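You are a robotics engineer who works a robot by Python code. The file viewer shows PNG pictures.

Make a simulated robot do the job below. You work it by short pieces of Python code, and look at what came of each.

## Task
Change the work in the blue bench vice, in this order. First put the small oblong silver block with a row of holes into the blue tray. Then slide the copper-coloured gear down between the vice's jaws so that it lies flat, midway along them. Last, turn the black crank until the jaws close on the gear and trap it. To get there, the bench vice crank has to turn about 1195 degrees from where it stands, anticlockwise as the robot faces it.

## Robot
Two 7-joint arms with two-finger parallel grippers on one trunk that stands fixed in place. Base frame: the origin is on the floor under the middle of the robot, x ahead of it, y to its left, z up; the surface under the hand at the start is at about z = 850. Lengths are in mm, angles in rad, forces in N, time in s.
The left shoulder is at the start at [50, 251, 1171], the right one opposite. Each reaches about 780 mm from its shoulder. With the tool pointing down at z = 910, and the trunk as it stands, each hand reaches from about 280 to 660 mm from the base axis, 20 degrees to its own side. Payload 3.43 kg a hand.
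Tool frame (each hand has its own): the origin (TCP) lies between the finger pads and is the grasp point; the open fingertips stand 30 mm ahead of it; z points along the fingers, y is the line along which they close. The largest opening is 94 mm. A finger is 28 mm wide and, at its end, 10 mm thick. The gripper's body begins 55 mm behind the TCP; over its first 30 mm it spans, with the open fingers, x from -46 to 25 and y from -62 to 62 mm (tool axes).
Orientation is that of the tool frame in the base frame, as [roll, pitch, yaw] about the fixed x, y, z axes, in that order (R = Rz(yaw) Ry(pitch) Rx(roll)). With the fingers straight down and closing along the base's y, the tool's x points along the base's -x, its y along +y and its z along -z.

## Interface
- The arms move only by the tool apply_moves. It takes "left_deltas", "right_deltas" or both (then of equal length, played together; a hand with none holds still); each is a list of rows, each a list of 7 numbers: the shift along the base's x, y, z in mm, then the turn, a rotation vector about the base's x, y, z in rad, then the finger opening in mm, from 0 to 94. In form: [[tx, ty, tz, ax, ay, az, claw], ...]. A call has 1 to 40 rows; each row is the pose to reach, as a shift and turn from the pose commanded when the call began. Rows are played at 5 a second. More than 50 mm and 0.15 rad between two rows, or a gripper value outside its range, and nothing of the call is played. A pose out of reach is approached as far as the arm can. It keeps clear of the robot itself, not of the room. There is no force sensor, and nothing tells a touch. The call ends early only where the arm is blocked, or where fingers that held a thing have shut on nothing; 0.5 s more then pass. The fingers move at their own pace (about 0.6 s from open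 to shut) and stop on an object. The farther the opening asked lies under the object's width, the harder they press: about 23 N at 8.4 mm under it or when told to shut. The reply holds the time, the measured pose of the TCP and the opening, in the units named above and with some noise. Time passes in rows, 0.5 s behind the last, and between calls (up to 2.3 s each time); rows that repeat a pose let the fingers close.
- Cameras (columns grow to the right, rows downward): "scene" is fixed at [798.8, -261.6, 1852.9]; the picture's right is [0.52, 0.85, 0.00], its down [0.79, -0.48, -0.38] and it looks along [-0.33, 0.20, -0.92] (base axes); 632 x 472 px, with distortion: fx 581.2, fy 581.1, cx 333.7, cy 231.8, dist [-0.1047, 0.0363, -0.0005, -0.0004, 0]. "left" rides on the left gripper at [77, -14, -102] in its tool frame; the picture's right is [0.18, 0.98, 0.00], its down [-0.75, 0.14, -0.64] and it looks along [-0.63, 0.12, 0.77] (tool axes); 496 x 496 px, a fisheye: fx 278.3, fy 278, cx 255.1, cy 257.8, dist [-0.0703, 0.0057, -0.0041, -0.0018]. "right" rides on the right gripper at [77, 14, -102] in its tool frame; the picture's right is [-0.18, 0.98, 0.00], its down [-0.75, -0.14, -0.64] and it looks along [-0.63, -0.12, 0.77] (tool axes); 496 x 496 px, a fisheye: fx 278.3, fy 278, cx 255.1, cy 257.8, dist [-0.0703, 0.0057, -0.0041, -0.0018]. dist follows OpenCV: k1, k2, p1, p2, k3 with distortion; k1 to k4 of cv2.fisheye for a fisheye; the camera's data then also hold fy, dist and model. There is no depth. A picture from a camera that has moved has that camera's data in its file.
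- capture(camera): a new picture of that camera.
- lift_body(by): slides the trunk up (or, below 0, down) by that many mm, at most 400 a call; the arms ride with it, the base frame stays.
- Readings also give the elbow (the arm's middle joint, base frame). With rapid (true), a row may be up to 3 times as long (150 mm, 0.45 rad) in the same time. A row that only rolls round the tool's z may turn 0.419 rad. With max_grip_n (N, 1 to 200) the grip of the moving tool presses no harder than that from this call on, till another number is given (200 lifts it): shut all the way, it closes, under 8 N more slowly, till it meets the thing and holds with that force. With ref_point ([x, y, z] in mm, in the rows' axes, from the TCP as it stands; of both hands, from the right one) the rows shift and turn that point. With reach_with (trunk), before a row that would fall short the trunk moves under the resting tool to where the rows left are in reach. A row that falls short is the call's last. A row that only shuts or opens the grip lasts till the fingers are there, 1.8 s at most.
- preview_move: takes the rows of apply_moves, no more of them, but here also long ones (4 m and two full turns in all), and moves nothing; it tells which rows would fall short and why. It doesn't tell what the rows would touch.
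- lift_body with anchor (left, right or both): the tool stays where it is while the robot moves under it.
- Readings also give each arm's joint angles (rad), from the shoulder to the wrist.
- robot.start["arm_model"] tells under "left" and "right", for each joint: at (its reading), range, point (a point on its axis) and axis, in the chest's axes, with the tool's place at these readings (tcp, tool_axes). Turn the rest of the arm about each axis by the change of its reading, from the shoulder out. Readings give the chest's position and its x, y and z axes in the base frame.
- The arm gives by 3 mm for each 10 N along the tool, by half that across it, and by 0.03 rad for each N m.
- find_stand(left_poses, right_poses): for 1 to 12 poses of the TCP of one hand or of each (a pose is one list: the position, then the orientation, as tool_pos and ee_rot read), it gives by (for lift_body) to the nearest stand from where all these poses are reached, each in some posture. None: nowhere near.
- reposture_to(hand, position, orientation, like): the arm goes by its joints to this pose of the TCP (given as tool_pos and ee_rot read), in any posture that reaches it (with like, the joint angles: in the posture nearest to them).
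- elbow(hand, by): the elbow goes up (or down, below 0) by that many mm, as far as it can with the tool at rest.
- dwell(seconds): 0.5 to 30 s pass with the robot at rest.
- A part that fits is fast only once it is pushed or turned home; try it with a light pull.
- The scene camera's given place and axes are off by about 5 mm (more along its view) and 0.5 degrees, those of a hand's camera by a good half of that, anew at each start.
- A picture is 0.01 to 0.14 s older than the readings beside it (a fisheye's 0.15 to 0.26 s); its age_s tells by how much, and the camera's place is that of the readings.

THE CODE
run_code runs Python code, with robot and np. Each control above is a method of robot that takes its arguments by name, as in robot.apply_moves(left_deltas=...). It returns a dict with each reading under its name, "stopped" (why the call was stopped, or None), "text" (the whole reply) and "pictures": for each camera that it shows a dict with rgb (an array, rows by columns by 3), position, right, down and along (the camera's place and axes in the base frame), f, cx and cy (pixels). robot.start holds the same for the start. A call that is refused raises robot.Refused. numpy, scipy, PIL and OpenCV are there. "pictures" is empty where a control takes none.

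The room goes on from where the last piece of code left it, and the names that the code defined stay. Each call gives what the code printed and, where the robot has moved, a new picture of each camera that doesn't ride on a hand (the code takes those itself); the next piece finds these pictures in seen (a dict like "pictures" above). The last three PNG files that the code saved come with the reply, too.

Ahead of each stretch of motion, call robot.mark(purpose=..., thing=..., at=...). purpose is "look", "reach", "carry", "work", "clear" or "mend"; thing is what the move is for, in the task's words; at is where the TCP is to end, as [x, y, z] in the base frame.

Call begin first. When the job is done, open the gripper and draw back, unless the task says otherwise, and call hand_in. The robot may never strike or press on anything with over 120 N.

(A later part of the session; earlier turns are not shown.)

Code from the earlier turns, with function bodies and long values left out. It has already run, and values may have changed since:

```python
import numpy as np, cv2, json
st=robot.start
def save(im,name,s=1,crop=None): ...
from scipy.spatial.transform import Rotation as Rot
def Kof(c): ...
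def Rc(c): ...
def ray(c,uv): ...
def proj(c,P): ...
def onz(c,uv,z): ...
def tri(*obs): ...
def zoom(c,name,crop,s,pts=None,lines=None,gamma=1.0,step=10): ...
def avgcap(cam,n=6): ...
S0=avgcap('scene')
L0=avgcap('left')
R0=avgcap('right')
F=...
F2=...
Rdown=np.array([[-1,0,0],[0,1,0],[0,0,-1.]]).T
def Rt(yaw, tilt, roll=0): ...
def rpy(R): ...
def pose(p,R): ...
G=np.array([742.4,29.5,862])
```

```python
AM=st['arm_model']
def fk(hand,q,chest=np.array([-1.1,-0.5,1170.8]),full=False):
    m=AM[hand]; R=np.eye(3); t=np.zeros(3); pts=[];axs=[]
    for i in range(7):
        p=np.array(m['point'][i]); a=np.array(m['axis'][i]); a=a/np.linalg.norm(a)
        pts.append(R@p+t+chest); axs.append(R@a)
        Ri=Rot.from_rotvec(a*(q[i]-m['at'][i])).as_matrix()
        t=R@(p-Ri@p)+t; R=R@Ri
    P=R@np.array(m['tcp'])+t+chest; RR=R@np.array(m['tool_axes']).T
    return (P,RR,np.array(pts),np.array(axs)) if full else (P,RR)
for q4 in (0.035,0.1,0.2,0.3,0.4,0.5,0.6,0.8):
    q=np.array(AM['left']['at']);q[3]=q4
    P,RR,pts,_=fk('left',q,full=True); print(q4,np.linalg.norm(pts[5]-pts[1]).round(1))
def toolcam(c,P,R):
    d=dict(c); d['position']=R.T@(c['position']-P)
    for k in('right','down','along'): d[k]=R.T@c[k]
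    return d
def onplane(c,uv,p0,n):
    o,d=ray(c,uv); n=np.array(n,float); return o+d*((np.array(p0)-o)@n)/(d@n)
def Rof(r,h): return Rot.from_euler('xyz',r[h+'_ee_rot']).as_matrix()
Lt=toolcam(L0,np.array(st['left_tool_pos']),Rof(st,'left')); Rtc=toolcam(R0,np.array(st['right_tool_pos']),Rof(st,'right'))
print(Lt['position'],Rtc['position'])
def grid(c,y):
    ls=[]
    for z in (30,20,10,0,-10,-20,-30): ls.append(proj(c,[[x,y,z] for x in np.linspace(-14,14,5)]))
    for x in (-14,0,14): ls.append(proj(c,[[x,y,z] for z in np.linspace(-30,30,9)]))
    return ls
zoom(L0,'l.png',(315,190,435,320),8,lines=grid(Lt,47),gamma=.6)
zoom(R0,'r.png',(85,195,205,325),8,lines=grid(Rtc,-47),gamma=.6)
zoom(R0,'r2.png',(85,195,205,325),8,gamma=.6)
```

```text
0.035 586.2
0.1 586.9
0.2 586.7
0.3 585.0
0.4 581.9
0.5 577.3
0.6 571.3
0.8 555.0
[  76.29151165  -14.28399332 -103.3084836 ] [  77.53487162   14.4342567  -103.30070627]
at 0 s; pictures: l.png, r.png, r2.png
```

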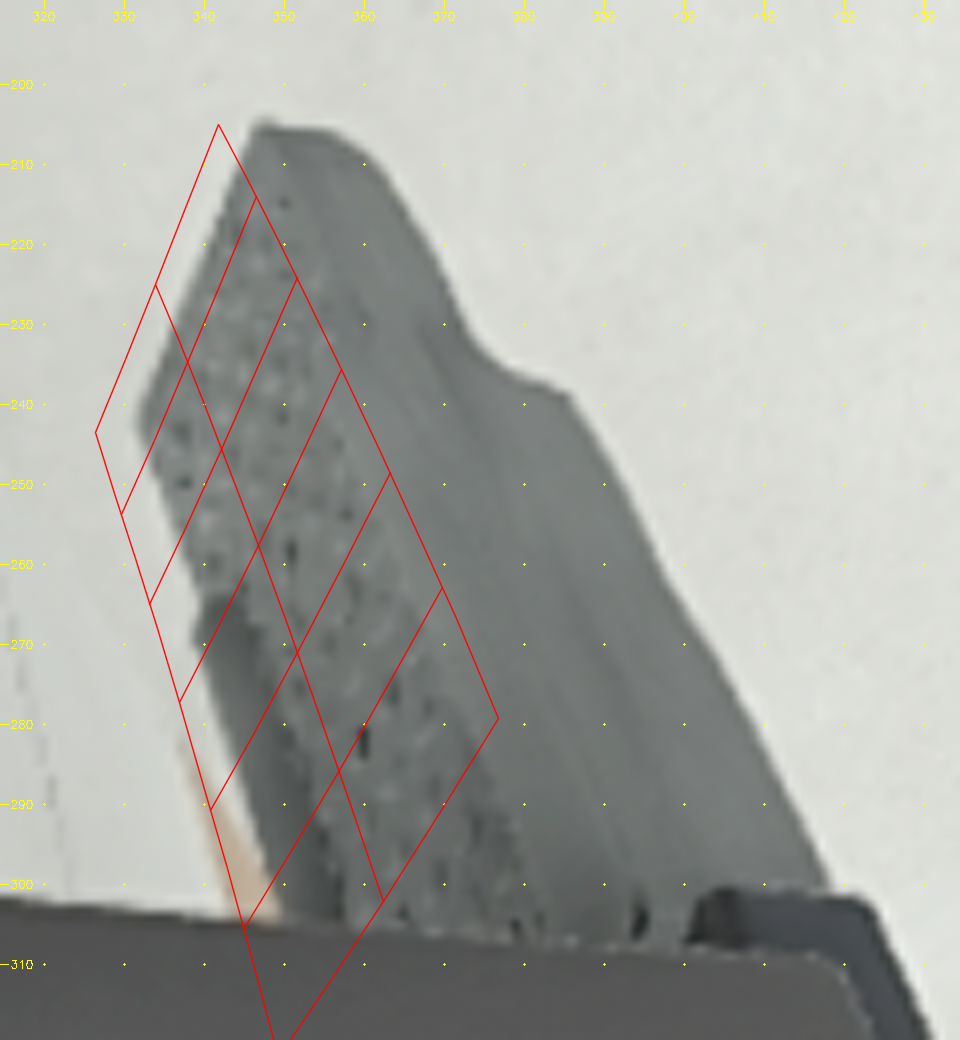

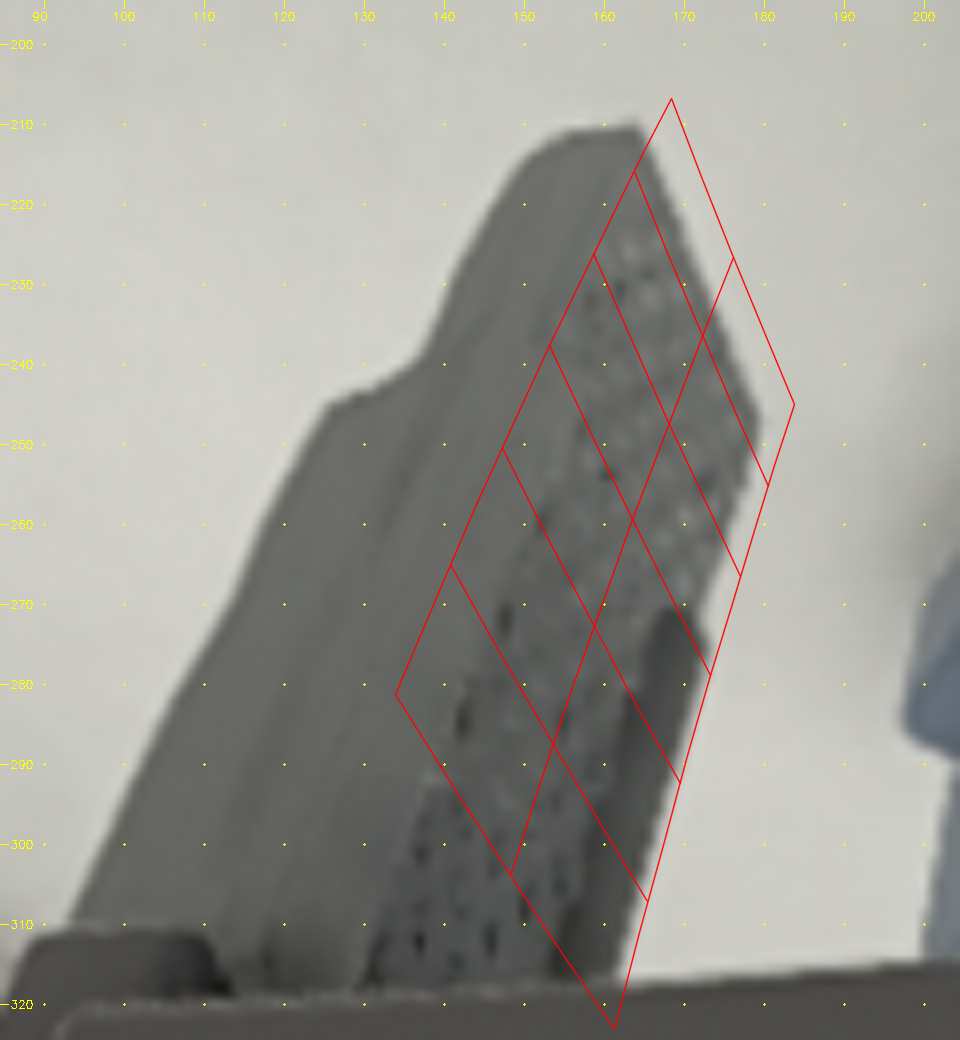

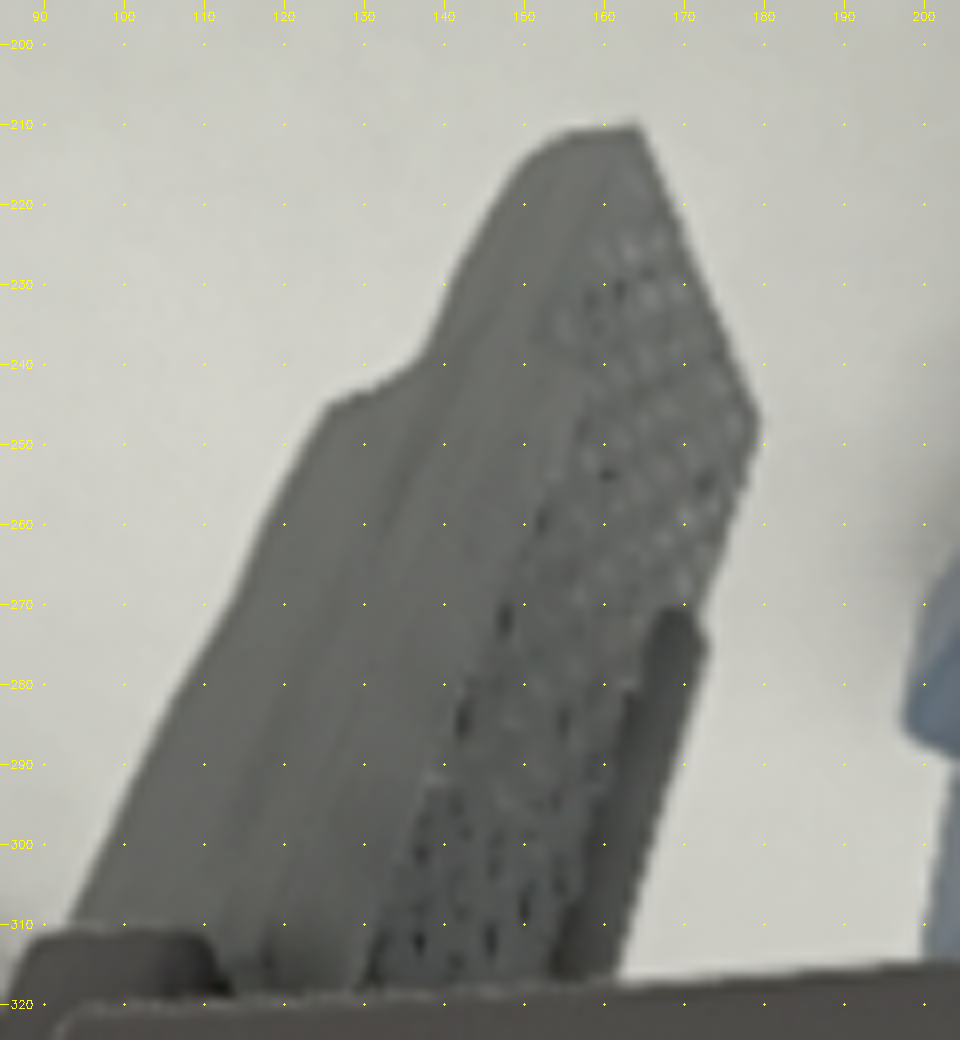

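```python
def tipTCP(c,R,zsurf,clr=2.0,fwd=0):
    # TCP so that the lowest fingertip corner is clr above zsurf and the tip centre is over c (+fwd along the heading)
    low=abs(R[2,0])*14
    h=-R[:,0].copy();h[2]=0;h/=np.linalg.norm(h)
    return np.array([c[0],c[1],zsurf+clr+low])+fwd*h-30*R[:,2]
def u(d): return np.array([np.cos(np.radians(d)),np.sin(np.radians(d)),0])
T0=np.array([528,-78,857.]); tl=u(-34.9); ts=u(55.1)
tr=lambda l,s:T0+l*tl+s*ts
print(tri((S0,(203,344)),(R0,(235.5,247.5))),tri((S0,(222.5,381)),(R0,(247.5,282))))
print([onz(S0,uv,854).round() for uv in [(165,232),(420,290),(545,318)]])
PR={'block':(tipTCP((562,-345),Rt(-21,15),900,fwd=8),Rt(-21,15)),
'blockup':(tipTCP((562,-345),Rt(-21,15),990,fwd=8),Rt(-21,15)),
'tray':(tipTCP(tr(122,46),Rt(10,15),857,fwd=8),Rt(10,15)),
'gear':(tipTCP(tr(50,70),Rt(-30,15),857),Rt(-30,15)),
'vice':(tipTCP((606,-322),Rt(-45,15),900),Rt(-45,15)),
'viceup':(tipTCP((606,-322),Rt(-45,15),990),Rt(-45,15))}
PL={'gear':(tipTCP(G,Rt(-30,53),854,fwd=8),Rt(-30,53)),'tray':(tipTCP(tr(50,70),Rt(-30,53),857,fwd=8),Rt(-30,53))}
for h,D,sy in(('right',PR,-251),('left',PL,251)):
  for k,(P,R) in D.items():
    w=P-190*R[:,2]
    print(h,k,P.round(),'wrist dist',np.linalg.norm(w-[49,sy,1051]).round(),robot.find_stand(**{h+'_poses':[pose(P,R)]})['text'])
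C=np.array([398,-118,928.])
for h in('left','right'):
 for t,ro in((90,0),(90,180),(60,0),(70,0)):
  R=Rt(-45,t,ro)
  print(h,t,ro,robot.find_stand(**{h+'_poses':[pose(C+43*(np.cos(a)*u(45)+np.sin(a)*np.array([0,0,1])),R) for a in np.arange(8)*np.pi/4]})['text'])
def rowto(P0,R0_,P,R,g): return [float(x) for x in list(P-P0)+list(Rot.from_matrix(R@R0_.T).as_rotvec())+[g]]
P0=np.array(st['right_tool_pos']);Q0=Rof(st,'right')
print(robot.preview_move(right_deltas=[rowto(P0,Q0,*PR[k],50) for k in['blockup','block','blockup','tray','gear','viceup','vice']])['text'])
P0=np.array(st['left_tool_pos']);Q0=Rof(st,'left')
for t in (46,48,50,53):
    R=Rt(-30,t);P=tipTCP(G,R,854+120,fwd=8)
    print(t,robot.preview_move(left_deltas=[rowto(P0,Q0,P,R,50)])['text'])
```

```text
(array([ 526.8, -345.8,  921.3]), [2.4, 2.4]) (array([ 596.7, -344.2,  924.3]), [0.6, 0.6])
[array([ 281., -316.,  854.]), array([623.,  27., 854.]), array([784., 188., 854.])]
right block [ 562. -345.  935.] wrist dist 478.0 by: 0.0
right blockup [ 562. -345. 1025.] wrist dist 499.0 by: 0.0
right tray [ 655. -110.  892.] wrist dist 573.0 by: None
right gear [602. -45. 892.] wrist dist 561.0 by: None
right vice [ 601. -317.  935.] wrist dist 522.0 by: 0.0
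right viceup [ 601. -317. 1025.] wrist dist 541.0 by: 0.0
left gear [729.  37. 885.] wrist dist 568.0 by: None
left tray [595. -41. 888.] wrist dist 470.0 by: -100.0
code7:27: UserWarning: Gimbal lock detected. Setting third angle to zero since it is not possible to uniquely determine all angles.
  print(h,t,ro,robot.find_stand(**{h+'_poses':[pose(C+43*(np.cos(a)*u(45)+np.sin(a)*np.array([0,0,1])),R) for a in np.arange(8)*np.pi/4]})['text'])
left 90 0 by: 0.0
left 90 180 by: 0.0
left 60 0 by: 0.0
left 70 0 by: 0.0
right 90 0 by: 0.0
right 90 180 by: 0.0
right 60 0 by: 0.0
right 70 0 by: 0.0
every row is in reach
46 every row is in reach
48 every row is in reach
50 every row is in reach
53 every row is in reach
at 0 s; pictures: scene
```

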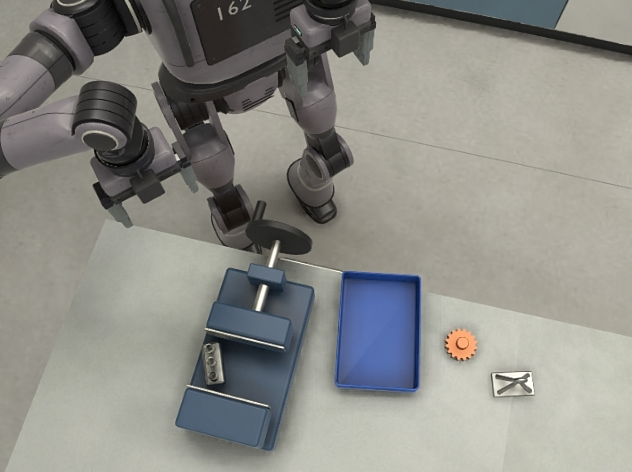

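```python
for h,yaw,sy in(('left',-30,251),('right',22,-251)):
  P0=np.array(st[h+'_tool_pos']);Q0=Rof(st,h)
  for t in (20,30,36,40,43,46,50,53,56):
    R=Rt(yaw,t);P=tipTCP(G,R,854+140,fwd=8); w=P-190*R[:,2]
    print(h,t,np.linalg.norm(w-[49,sy,1171]).round(),robot.preview_move(**{h+'_deltas':[rowto(P0,Q0,P,R,50)]})['text'][:330])
```

```text
left 20 663.0 left hand would fall short: row 1 (row 1: the arm is stretched; short by 109.0 mm and 0.157 rad; no clear posture reaches the last pose from here; with reach_with the robot looks for a place from which the rows are in reach)
left 30 629.0 left hand would fall short: row 1 (row 1: the arm is stretched; short by 63.0 mm and 0.105 rad; no clear posture reaches the last pose from here; with reach_with the robot looks for a place from which the rows are in reach)
left 36 610.0 left hand would fall short: row 1 (row 1: the arm is stretched; short by 36.0 mm and 0.07 rad; no clear posture reaches the last pose from here; with reach_with the robot looks for a place from which the rows are in reach)
left 40 598.0 left hand would fall short: row 1 (row 1: the arm is stretched; short by 17.0 mm and 0.035 rad; no clear posture reaches the last pose from here; with reach_with the robot looks for a place from which the rows are in reach)
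left 43 590.0 left hand would fall short: row 1 (row 1: the arm is stretched; short by 5.0 mm and 0.017 rad; no clear posture reaches the last pose from here; with reach_with the robot looks for a place from which the rows are in reach)
left 46 582.0 every row is in reach
left 50 573.0 every row is in reach
left 53 566.0 every row is in reach
left 56 560.0 every row is in reach
right 20 682.0 right hand would fall short: row 1 (row 1: joint 7 at its end (1 is at the shoulder); short by 121.0 mm and 0.122 rad; no clear posture reaches the last pose from here; with reach_with the robot looks for a place from which the rows are in reach)
right 30 646.0 right hand would fall short: row 1 (row 1: joint 7 at its end (1 is at the shoulder); short by 80.0 mm and 0.105 rad; no clear posture reaches the last pose from here; with reach_with the robot looks for a place from which the rows are in reach)
right 36 627.0 right hand would fall short: row 1 (row 1: joint 7 at its end (1 is at the shoulder); short by 55.0 mm and 0.07 rad; no clear posture reaches the last pose from here; with reach_with the robot looks for a place from which the rows are in reach)
right 40 615.0 right hand would fall short: row 1 (row 1: joint 7 at its end (1 is at the shoulder); short by 36.0 mm and 0.052 rad; no clear posture reaches the last pose from here; with reach_with the robot looks for a place from which the rows are in reach)
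right 43 606.0 right hand would fall short: row 1 (row 1: joint 7 at its end (1 is at the shoulder); short by 25.0 mm and 0.035 rad; no clear posture reaches the last pose from here; with reach_with the robot looks for a place from which the rows are in reach)
right 46 598.0 right hand would fall short: row 1 (row 1: joint 7 at its end (1 is at the shoulder); short by 13.0 mm and 0.017 rad; no clear posture reaches the last pose from here; with reach_with the robot looks for a place from which the rows are in reach)
right 50 588.0 every row is in reach
right 53 581.0 every row is in reach
right 56 575.0 every row is in reach
at 0 s; pictures: scene
```

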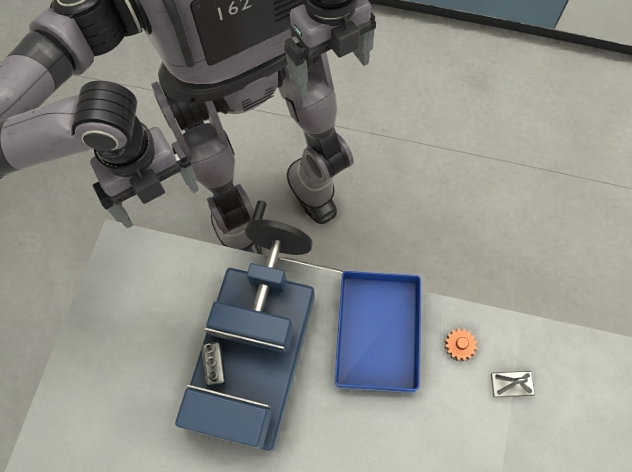

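```python
from scipy.spatial.transform import Slerp
from scipy.ndimage import gaussian_filter1d
cmd={h:[np.array(st[h+'_tool_pos'],float),Rof(st,h),94.] for h in('left','right')}
def path(h,wps,v=36,w=0.11,blend=14,n=None,start=None):
    # wps: list of (P,R,grip); rounded corners, eased ends
    pts=[tuple(start or cmd[h])]+[tuple(x) for x in wps]
    seg=[max(np.linalg.norm(b[0]-a[0]),Rot.from_matrix(b[1]@a[1].T).magnitude()*v/w,1e-3) for a,b in zip(pts[:-1],pts[1:])]
    s=np.r_[0,np.cumsum(seg)]; N=max(int(s[-1]),8)+1; ss=np.linspace(0,s[-1],N)
    Pp=np.array([np.interp(ss,s,[p[0][i] for p in pts]) for i in range(3)]).T
    rv=(Slerp(s,Rot.from_matrix([p[1] for p in pts]))(ss)*Rot.from_matrix(pts[0][1]).inv()).as_rotvec()
    X=np.c_[Pp,rv]
    if blend and len(pts)>2:
        pad=N-1; Xe=np.r_[2*X[0]-X[pad:0:-1],X,2*X[-1]-X[-2::-1]]
        X=gaussian_filter1d(Xe,blend,axis=0)[pad:pad+N]
    g=np.interp(ss,s,[p[2] for p in pts])
    if n is None: n=int(np.ceil(s[-1]/v+2))
    wt=np.minimum(1,np.minimum((np.arange(n)+.7)/2.2,(n-np.arange(n)-.4)/2.8))
    t=np.cumsum(wt)/wt.sum()*s[-1]
    out=[]
    for x in t:
        y=np.array([np.interp(x,ss,X[:,i]) for i in range(6)])
        out.append((y[:3],Rot.from_rotvec(y[3:]).as_matrix()@pts[0][1],float(np.interp(x,ss,g))))
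    out[-1]=pts[-1]
    return out
def rows(h,ps): return [rowto(cmd[h][0],cmd[h][1],*p) for p in ps]
def prev(**k): print(robot.preview_move(**{h+'_deltas':rows(h,ps) for h,ps in k.items()})['text'])
log=[]
def report(r,hs=('left','right')):
    print('t',r['clock'],'stopped',r['stopped'],'chest',r['chest position'])
    for h in hs:
        e=np.array(r[h+'_tool_pos'])-cmd[h][0]; er=Rot.from_matrix(Rof(r,h)@cmd[h][1].T).as_rotvec()
        print(h,r[h+'_tool_pos'],'err',e.round(1),er.round(3),'grip',r[h+'_grip_width'],'q',r[h+'_joint angles'],'elbow',r[h+'_elbow'])
def go(left=None,right=None,**kw):
    global last
    k={h:ps for h,ps in(('left',left),('right',right)) if ps}
    r=robot.apply_moves(**{h+'_deltas':rows(h,ps) for h,ps in k.items()},**kw)
    for h,ps in k.items(): cmd[h]=list(ps[-1])
    last=r; log.append(r); report(r,k.keys())
    if r['stopped']: print(r['text'])
    return r
Rb=Rt(-21,15); Pb_up=tipTCP((561.5,-345),Rb,985,fwd=8)
robot.mark(purpose='reach',thing='small oblong silver block',at=[float(x) for x in tipTCP((561.5,-345),Rb,903,fwd=8)])
r=robot.lift_body(by=-120)
for h in cmd: cmd[h][0]=cmd[h][0]+[0,0,-120]
report(r)
ps=path('right',[(Pb_up,Rb,44.)])
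prev(right=ps)
r=go(right=ps)
R1=avgcap('right');S1=avgcap('scene');L1=avgcap('left')
save(R1['rgb'],'r.png',2);save(L1['rgb'],'l.png',2)
```

```text
t 2.0 stopped None chest [-0.1, 0.0, 1050.3]
left [340.8, 14.6, 1079.6] err [ 0.  -0.3  1.8] [-0.    -0.002  0.   ] grip 93.9 q [2.203, 0.216, -1.559, 1.616, 2.196, -1.681, 1.44] elbow [288.6, 293.1, 1223.9]
right [363.7, -288.6, 1019.4] err [-1.2  0.7  1.3] [-0.    -0.001 -0.   ] grip 94.1 q [1.761, 1.054, -1.236, 1.984, -1.264, 1.981, -2.129] elbow [207.3, -498.9, 1087.5]
every row is in reach
t 4.4 stopped None chest [-0.3, -0.6, 1051.5]
right [561.0, -345.2, 1020.7] err [-0.7 -0.1  1.1] [-0.001  0.    -0.   ] grip 43.3 q [1.831, 0.775, -1.471, 1.267, -1.677, 1.723, -2.306] elbow [268.3, -445.1, 1109.9]
at 4 s; pictures: scene, r.png, l.png
```

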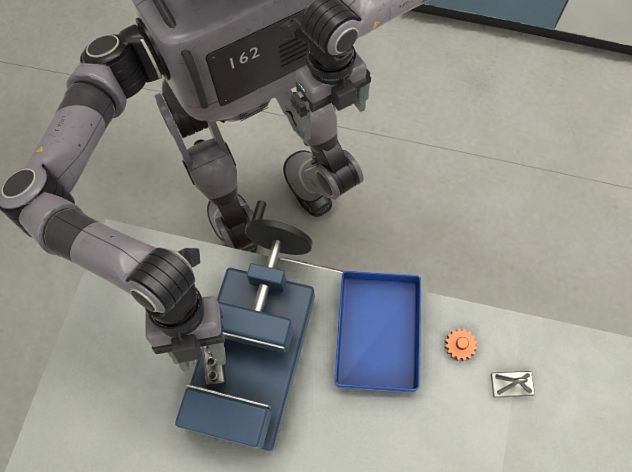

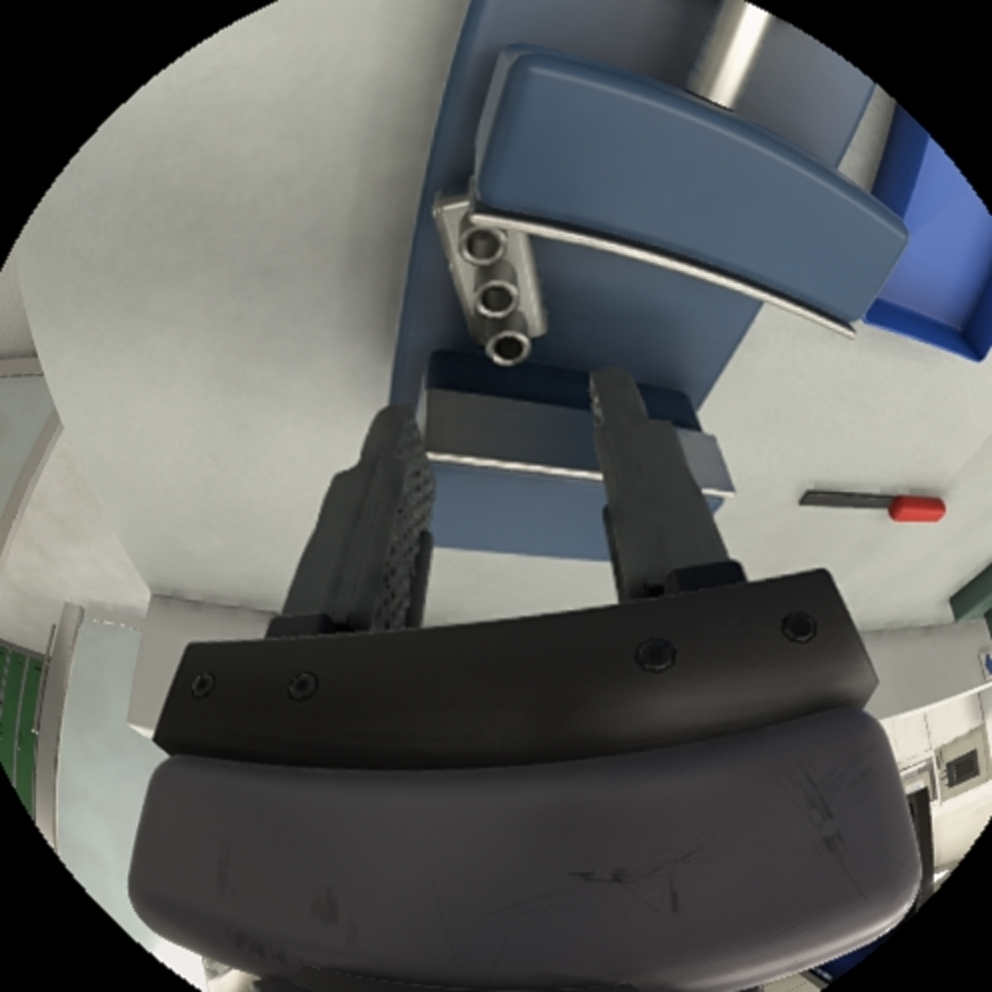

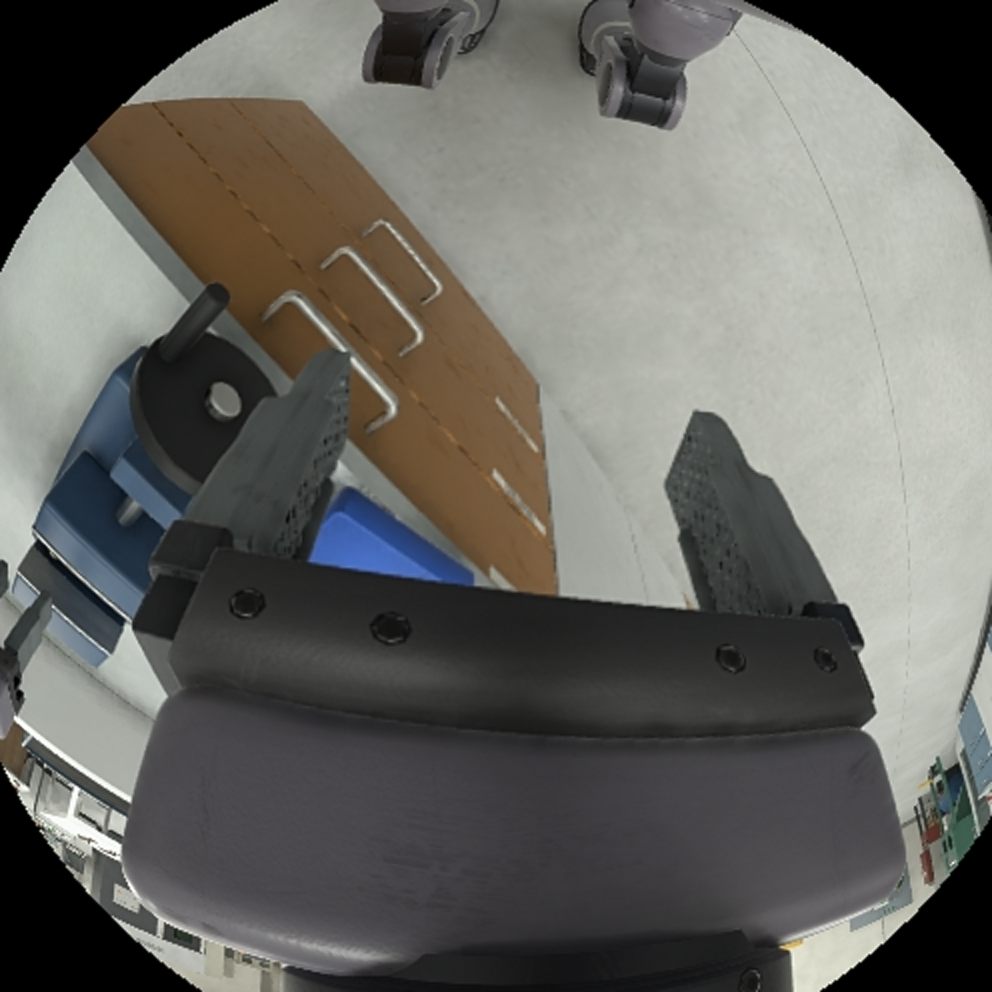

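```python
zoom(R1,'r.png',(190,80,330,250),8,gamma=.7)
zoom(R1,'r2.png',(280,90,496,270),6,gamma=.7)
zoom(L1,'l.png',(0,130,200,340),6,gamma=.6)
```

```text
at 4 s; pictures: r.png, r2.png, l.png
```

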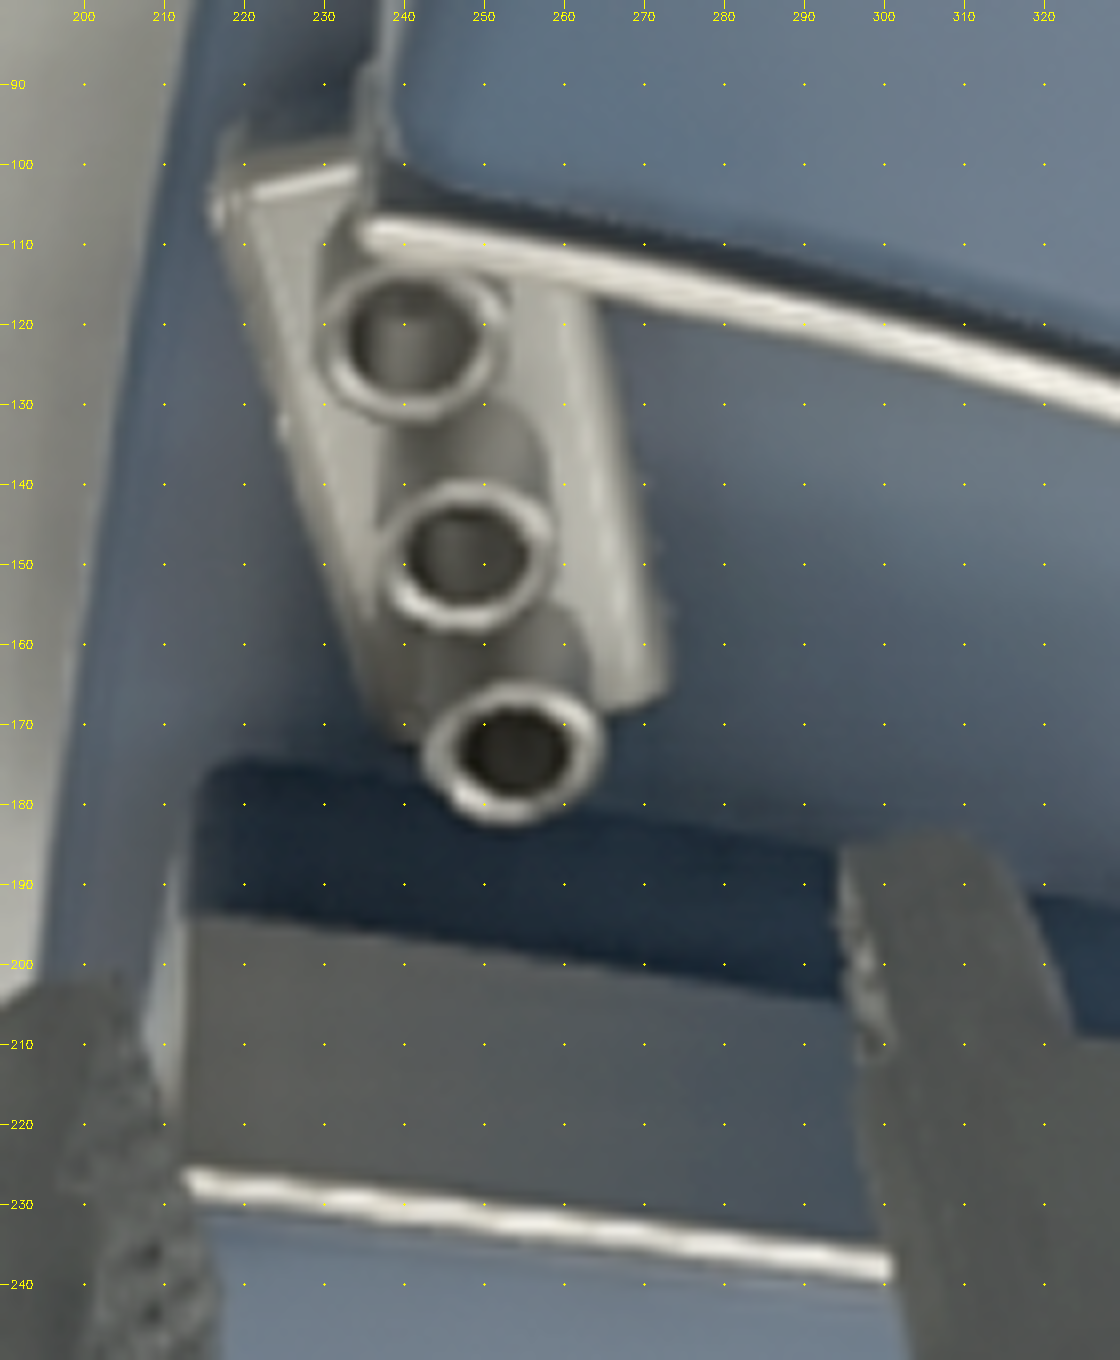

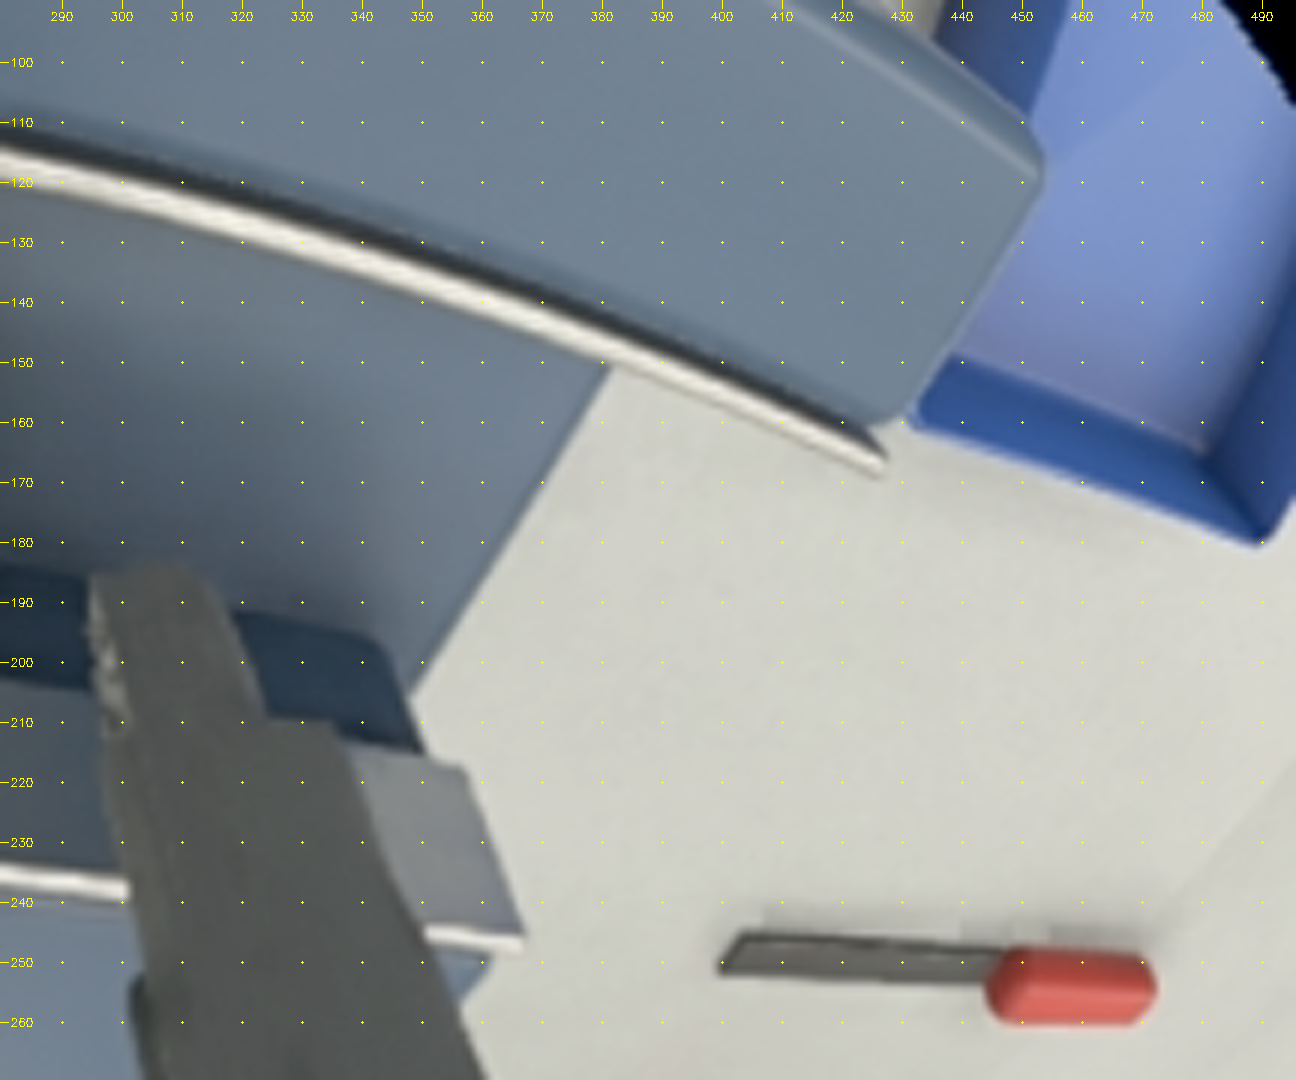

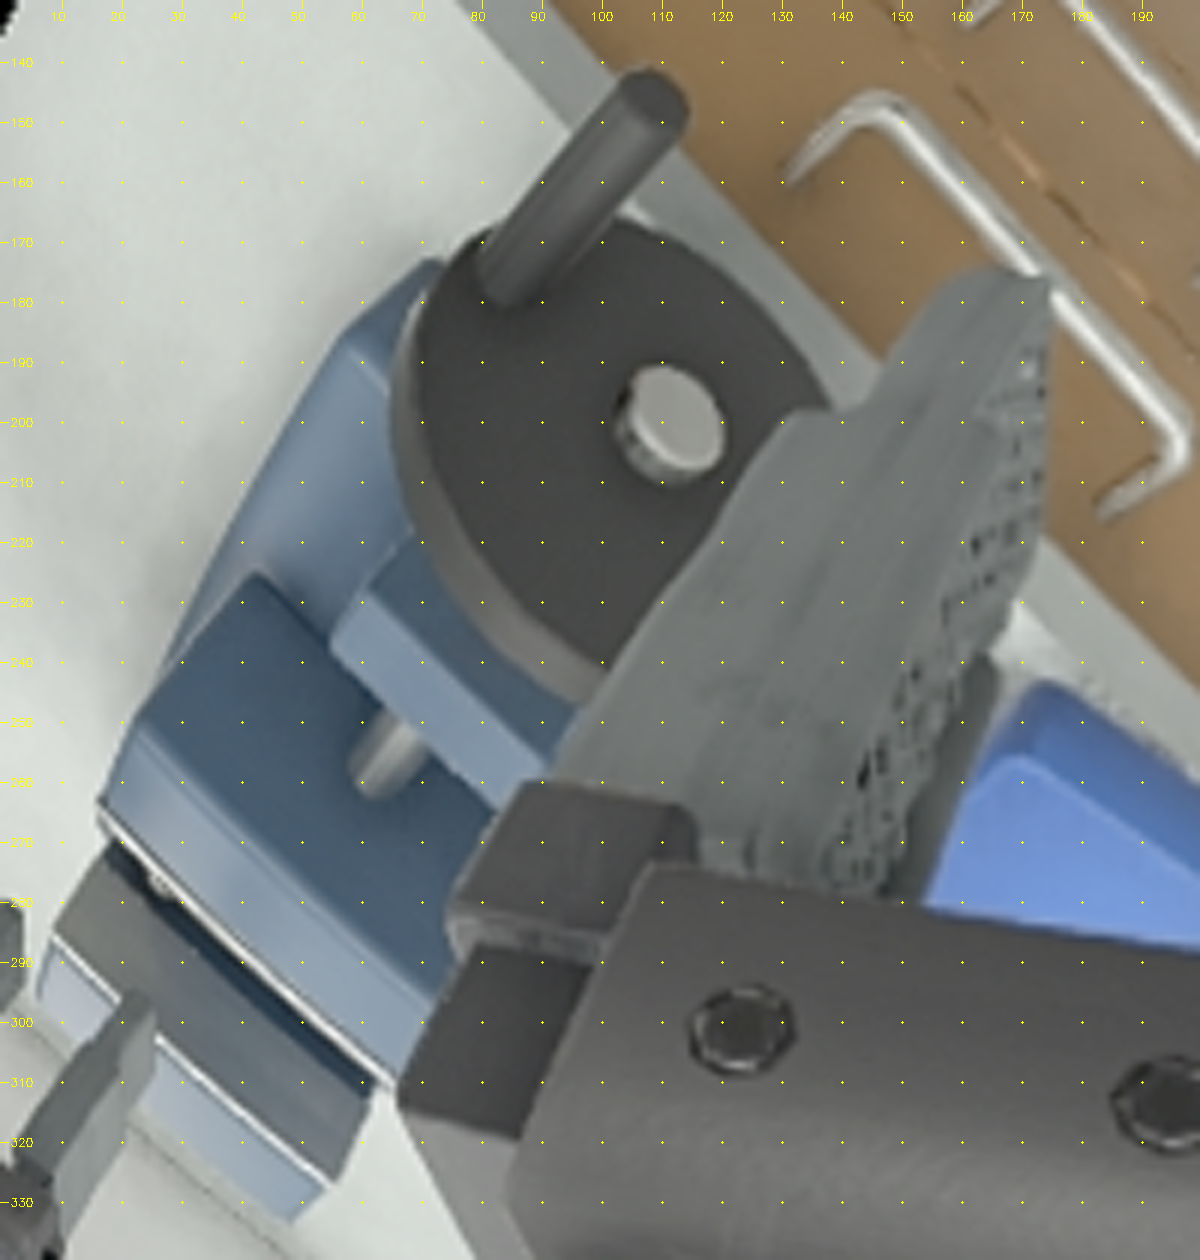

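```python
from scipy.optimize import least_squares
V={'S0':(S0,'S'),'L0':(L0,'L'),'L1':(L1,'L'),'R0':(R0,'R'),'R1':(R1,'R')}
OB={'mj_r':dict(S0=(204.3,328),L0=(50,219.5),R0=(247.2,264.3),R1=(234.5,108.5),L1=(16.3,264.5)),
'mj_l':dict(S0=(284,347.7),R0=(320,299),R1=(427,167.5)),
'fj_r':dict(S0=(186.3,385),L0=(36.5,244),R0=(214.5,302),R1=(212.7,227),L1=(8,286)),
'fj_l':dict(S0=(269.5,406.3),R1=(366.7,247),L1=(55.3,327)),
'h1':dict(S0=(208.3,347.3),R0=(243.8,261.5),R1=(241.2,122.2)),
'h2':dict(S0=(210.5,361),R0=(242,272.7),R1=(248,149.1)),
'h3':dict(S0=(212.4,375),L0=(55.3,235.5),R0=(239.8,283.2),R1=(253.8,173.5)),
'hend':dict(S0=(262,202),L0=(146.5,122),R0=(377,115.5),L1=(108.7,147.5)),
'hroot':dict(L0=(124.5,142),R0=(352,143.5),L1=(85,175)),
'hub':dict(L0=(145.8,162),L1=(112.6,199.5),R0=(380.5,165.5)),
'nut_nr':dict(S0=(250.3,263),L0=(100,185),R0=(331,200.5),L1=(61,227.5)),
'nut_fr':dict(S0=(247,274),L0=(92,192),R0=(319,213),L1=(54.7,237)),
'tray_nl':dict(S0=(420,275.8),L0=(239,255),R0=(440,242)),
'tray_nr':dict(S0=(342.8,271.2),L0=(184.5,212),R0=(399.5,212),L1=(168.5,255.5)),
'tray_fr':dict(S0=(335.3,386),R0=(336,289),R1=(431,160)),
'tray_fl':dict(S0=(417.5,391),R1=(490,181)),
}
FO=[('L',93.9,1,1,(347,204.5)),('L',93.9,-1,1,(331.7,242)),('L',93.9,1,-1,(174.5,176)),
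('R',94.1,1,-1,(164.3,210)),('R',94.1,-1,-1,(179.5,246.5)),('R',94.1,1,1,(339.7,180.5)),('R',43.3,1,1,(294.2,185)),('R',43.3,1,-1,(204.5,201.5))]
def adj(c,d):
    R=Rc(c); U,_,Wt=np.linalg.svd(R); R=U@Wt
    o=dict(c); o['position']=np.array(c['position'])+R@d[:3]; R2=R@Rot.from_rotvec(d[3:]).as_matrix()
    o['right'],o['down'],o['along']=R2.T; return o
print(toolcam(R1,np.array(last['right_tool_pos']),Rof(last,'right'))['position'],toolcam(L1,np.array(last['left_tool_pos']),Rof(last,'left'))['position'])
TC={'L':dict(Lt,position=np.array([77,-14,-102.5])),'R':dict(Rtc,position=np.array([77,14,-102.5]))}
def BA():
    global M,CV,PT
    names=list(OB); vs=list(V)
    X0=np.array([tri(*[(V[v][0],uv) for v,uv in OB[n].items()])[0] for n in names])
    sg={'S':np.r_[3,3,5,[.006]*3],'L':np.r_[2,2,3,[.004]*3],'R':np.r_[2,2,3,[.004]*3]}; sv=np.r_[[.5]*3,[.001]*3]
    def un(x):
        m={k:x[6*i:6*i+6]*sg[k] for i,k in enumerate('SLR')}
        cv={v:adj(V[v][0],m[V[v][1]]+(0 if V[v][1]=='S' else x[21+6*i:27+6*i]*sv)) for i,v in enumerate(vs)}
        return m,x[18:21],cv,X0+x[21+6*len(vs):].reshape(-1,3)
    def res(x):
        m,fg,cv,X=un(x); r=[x[:21+6*len(vs)]]
        for v in vs:
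            idx=[i for i,n in enumerate(names) if v in OB[n]]
            if idx: r.append(((proj(cv[v],X[idx])-np.array([OB[names[i]][v] for i in idx]))/.6).ravel())
        tc={k:adj(TC[k],m[k]) for k in 'LR'}
        for k,g,sx,sy,uv in FO: r.append((proj(tc[k],[sx*(14+fg[0]),sy*(g/2+fg[1]),30+fg[2]])[0]-uv)/.8)
        return np.concatenate(r)
    s=least_squares(res,np.zeros(21+6*len(vs)+X0.size),loss='soft_l1',f_scale=2)
    M,fg,CV,X=un(s.x); PT=dict(zip(names,X))
    print('rms',np.sqrt(np.mean(s.fun**2)).round(2),'max',np.abs(s.fun).max().round(1),'finger',fg.round(1))
    for k in M: print(k,M[k][:3].round(1),np.degrees(M[k][3:]).round(2))
    for n in names: print(n,PT[n].round(1))
BA()
```

```text
[  77.65356684   14.53705805 -102.20962528] [  76.6925191   -12.5848829  -102.20747643]
rms 0.66 max 2.5 finger [-0.4  2.   0.4]
S [-1.  -0.3  1. ] [ 0.14 -0.04 -0.05]
L [-3.1  1.9 -1. ] [0.07 0.24 0.18]
R [ 0.9 -1.6  1.2] [-0.03 -0.04 -0.11]
mj_r [ 517.2 -326.4  970.3]
mj_l [ 607.9 -235.1  968.9]
fj_r [ 581.6 -388.5  970.7]
fj_l [ 671.8 -298.7  969. ]
h1 [ 538.8 -336.6  938.7]
h2 [ 559.4 -344.2  938.4]
h3 [ 580.  -352.2  938.1]
hend [ 354.5 -139.3  927.9]
hroot [ 389.2 -174.7  927.1]
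hub [ 419.4 -136.9  928.7]
nut_nr [ 453.  -211.7  949.6]
nut_fr [ 467.4 -227.3  951.5]
tray_nl [604.7  32.  886.9]
tray_nr [526.1 -77.9 886.2]
tray_fr [ 687.6 -190.4  884.5]
tray_fl [765.2 -81.7 884.6]
at 4 s; pictures: none, as the robot has not moved
```

```python
vb=(PT['mj_l']-PT['mj_r'])+(PT['fj_l']-PT['fj_r']); ang=np.degrees(np.arctan2(vb[1],vb[0])); print('jaw dir',ang)
vb=u(ang);va=u(ang-90);ez=np.array([0,0,1.])
FJ=(PT['fj_l']+PT['fj_r'])/2; MJ=(PT['mj_l']+PT['mj_r'])/2
vc=lambda P:np.array([(P-FJ)@va,(P-FJ)@vb,P[2]]).round(1)
for k in PT: print(k,vc(PT[k]))
c=CV['R1']
for off in(0,2):
    print('bed',off,[vc(onplane(c,uv,FJ+off*va,va)) for uv in[(220,174.3),(294,185.5),(340,195.7)]])
print('plate bottom',[vc(onplane(c,uv,FJ-va,va)) for uv in[(213,193.3),(357,217.5)]])
bd=PT['h3']-PT['h1'];by=np.degrees(np.arctan2(bd[1],bd[0]));print('block yaw',by)
B=(PT['h1']+PT['h2']+PT['h3'])/3
def box(c,ctr,yaw,hx,hy,z0,z1):
    ls=[];cs=[np.r_[ctr[:2],0]+sx*hx*u(yaw)+sy*hy*u(yaw+90) for sx,sy in[(1,1),(1,-1),(-1,-1),(-1,1),(1,1)]]
    for z in(z0,z1):
        for a,b in zip(cs[:-1],cs[1:]): ls.append(proj(c,np.linspace(a,b,6)+z*ez))
    for a in cs[:4]: ls.append(proj(c,[a+z0*ez,a+z1*ez]))
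    return ls
zoom(R1,'r.png',(190,80,310,200),8,gamma=.7,lines=box(c,B,by,33,13,900,918))
zoom(R0,'r0.png',(215,225,275,300),12,gamma=.7,lines=box(CV['R0'],B,by,33,13,900,918))
zoom(S0,'s.png',(190,325,240,395),12,gamma=.7,lines=box(CV['S0'],B,by,33,13,900,918))
```

```text
jaw dir 45.04186076401585
mj_r [-89.6 -65.2 970.3]
mj_l [-90.   63.5 968.9]
fj_r [-2.000e-01 -6.360e+01  9.707e+02]
fj_l [2.00e-01 6.36e+01 9.69e+02]
h1 [-67.2 -57.1 938.7]
h2 [-47.3 -48.  938.4]
h3 [-27.  -39.  938.1]
hend [-337.   -47.7  927.9]
hroot [-287.5  -48.3  927.1]
hub [-2.928e+02 -2.000e-01  9.287e+02]
nut_nr [-216.2  -29.4  949.6]
nut_fr [-194.9  -30.2  951.5]
tray_nl [-281.   250.2  886.9]
tray_nr [-259.   116.9  886.2]
tray_fr [-65.2 151.5 884.5]
tray_fl [-87.1 283.2 884.6]
bed 0 [array([  0. , -60.8, 909.3]), array([  0. ,   5.6, 908.4]), array([  0. ,  53.2, 909.1])]
bed 2 [array([  2. , -60.6, 906.7]), array([  2. ,   6.7, 905.8]), array([  2. ,  54.9, 906.5])]
plate bottom [array([ -1. , -65.2, 936.1]), array([ -1. ,  63.1, 936.6])]
block yaw -20.684756081094925
at 4 s; pictures: r.png, r0.png, s.png
```

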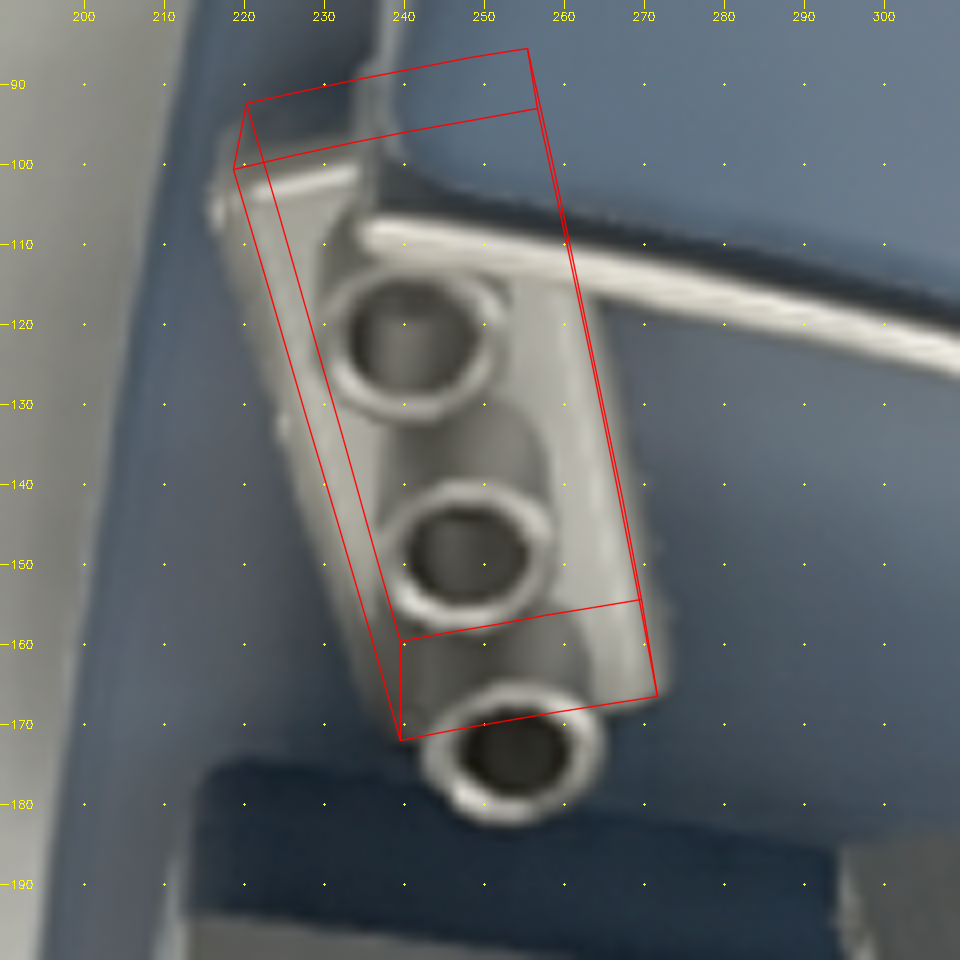

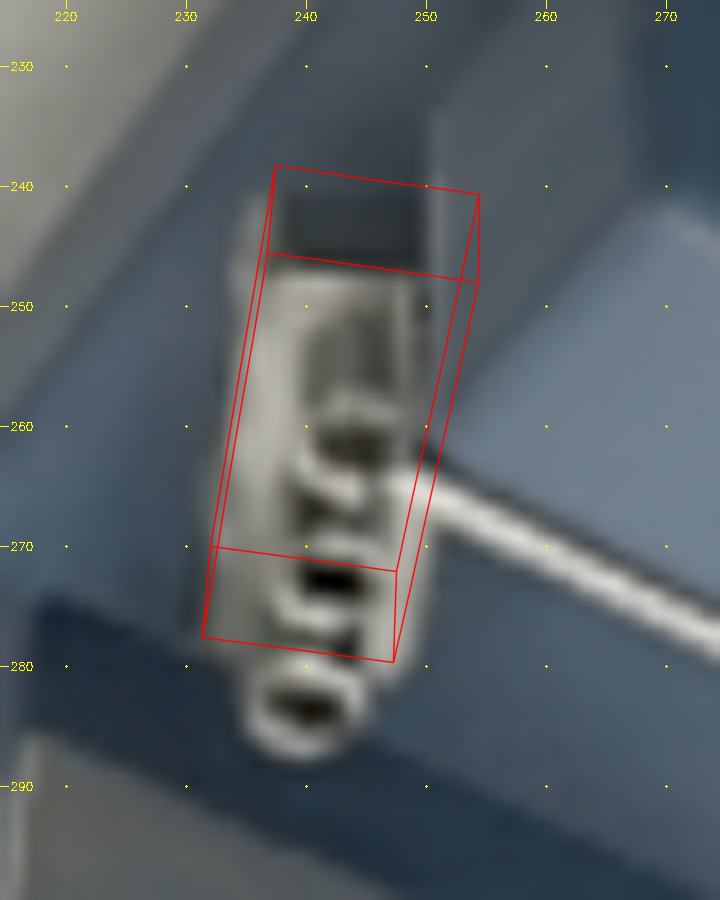

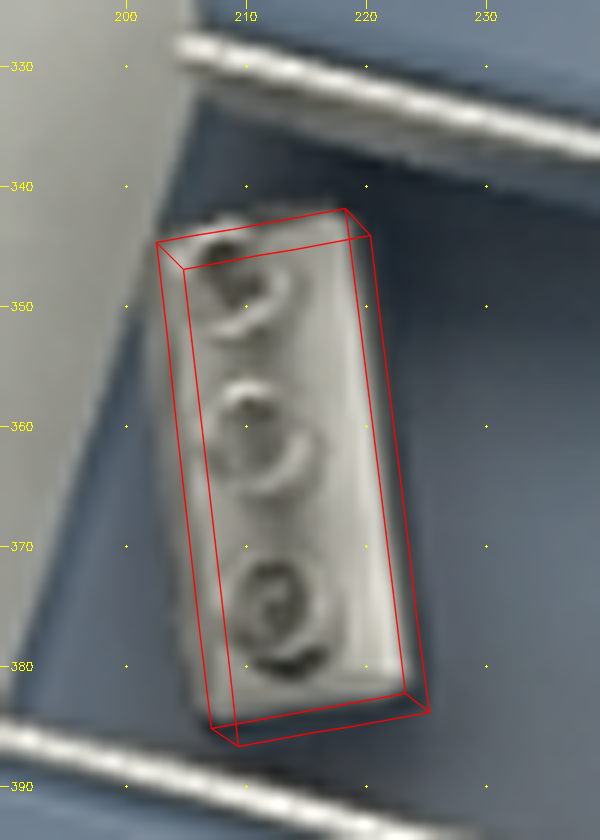

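```python
ZB=905.5
Rb=Rt(by,15); Pb=tipTCP(B,Rb,ZB,clr=1.5,fwd=10.5)
robot.mark(purpose='reach',thing='small oblong silver block',at=[float(x) for x in Pb])
ps=path('right',[(Pb+[0,0,60],Rb,43.),(Pb,Rb,43.)],v=22)
r=go(right=ps)
if not r['stopped'] and np.linalg.norm(np.array(r['right_tool_pos'])-Pb)<3:
    R2a=avgcap('right',2)
    r=go(right=[(Pb,Rb,0.)])
R2=avgcap('right')
save(R2['rgb'],'r.png',2)
T0=PT['tray_nr'].copy(); d=(PT['tray_fr']-PT['tray_nr'])+(PT['tray_fl']-PT['tray_nl']); ty=np.degrees(np.arctan2(d[1],d[0])); tl=u(ty);ts=u(ty+90)
tc_=lambda P:np.array([(P-T0)@tl,(P-T0)@ts,P[2]]).round(1)
print(ty,[tc_(PT[k]) for k in('tray_nl','tray_fr','tray_fl')])
print([tc_(onplane(CV['R1'],uv,T0+193*tl,tl)) for uv in[(440,149),(480,165.5)]])
```

```text
t 5.9 stopped None chest [-0.3, -0.6, 1051.5]
right [562.5, -344.9, 939.7] err [0.5 0.4 0.1] [-0.    -0.002  0.003] grip 43.3 q [1.684, 0.838, -1.503, 1.381, -1.731, 1.569, -2.251] elbow [262.5, -462.6, 1076.2]
t 7.1 stopped None chest [-0.3, -0.6, 1051.5]
right [562.4, -344.9, 939.8] err [0.4 0.4 0.2] [ 0.    -0.     0.003] grip 31.7 q [1.684, 0.838, -1.503, 1.381, -1.73, 1.571, -2.251] elbow [262.5, -462.6, 1076.2]
-35.081512711132696 [array([  1.1, 135.1, 886.9]), array([1.968e+02, 8.000e-01, 8.845e+02]), array([197.8, 134.3, 884.6])]
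[array([193. ,  37.7, 854.5]), array([193. , 130.5, 857.1])]
at 7 s; pictures: scene, r.png
```

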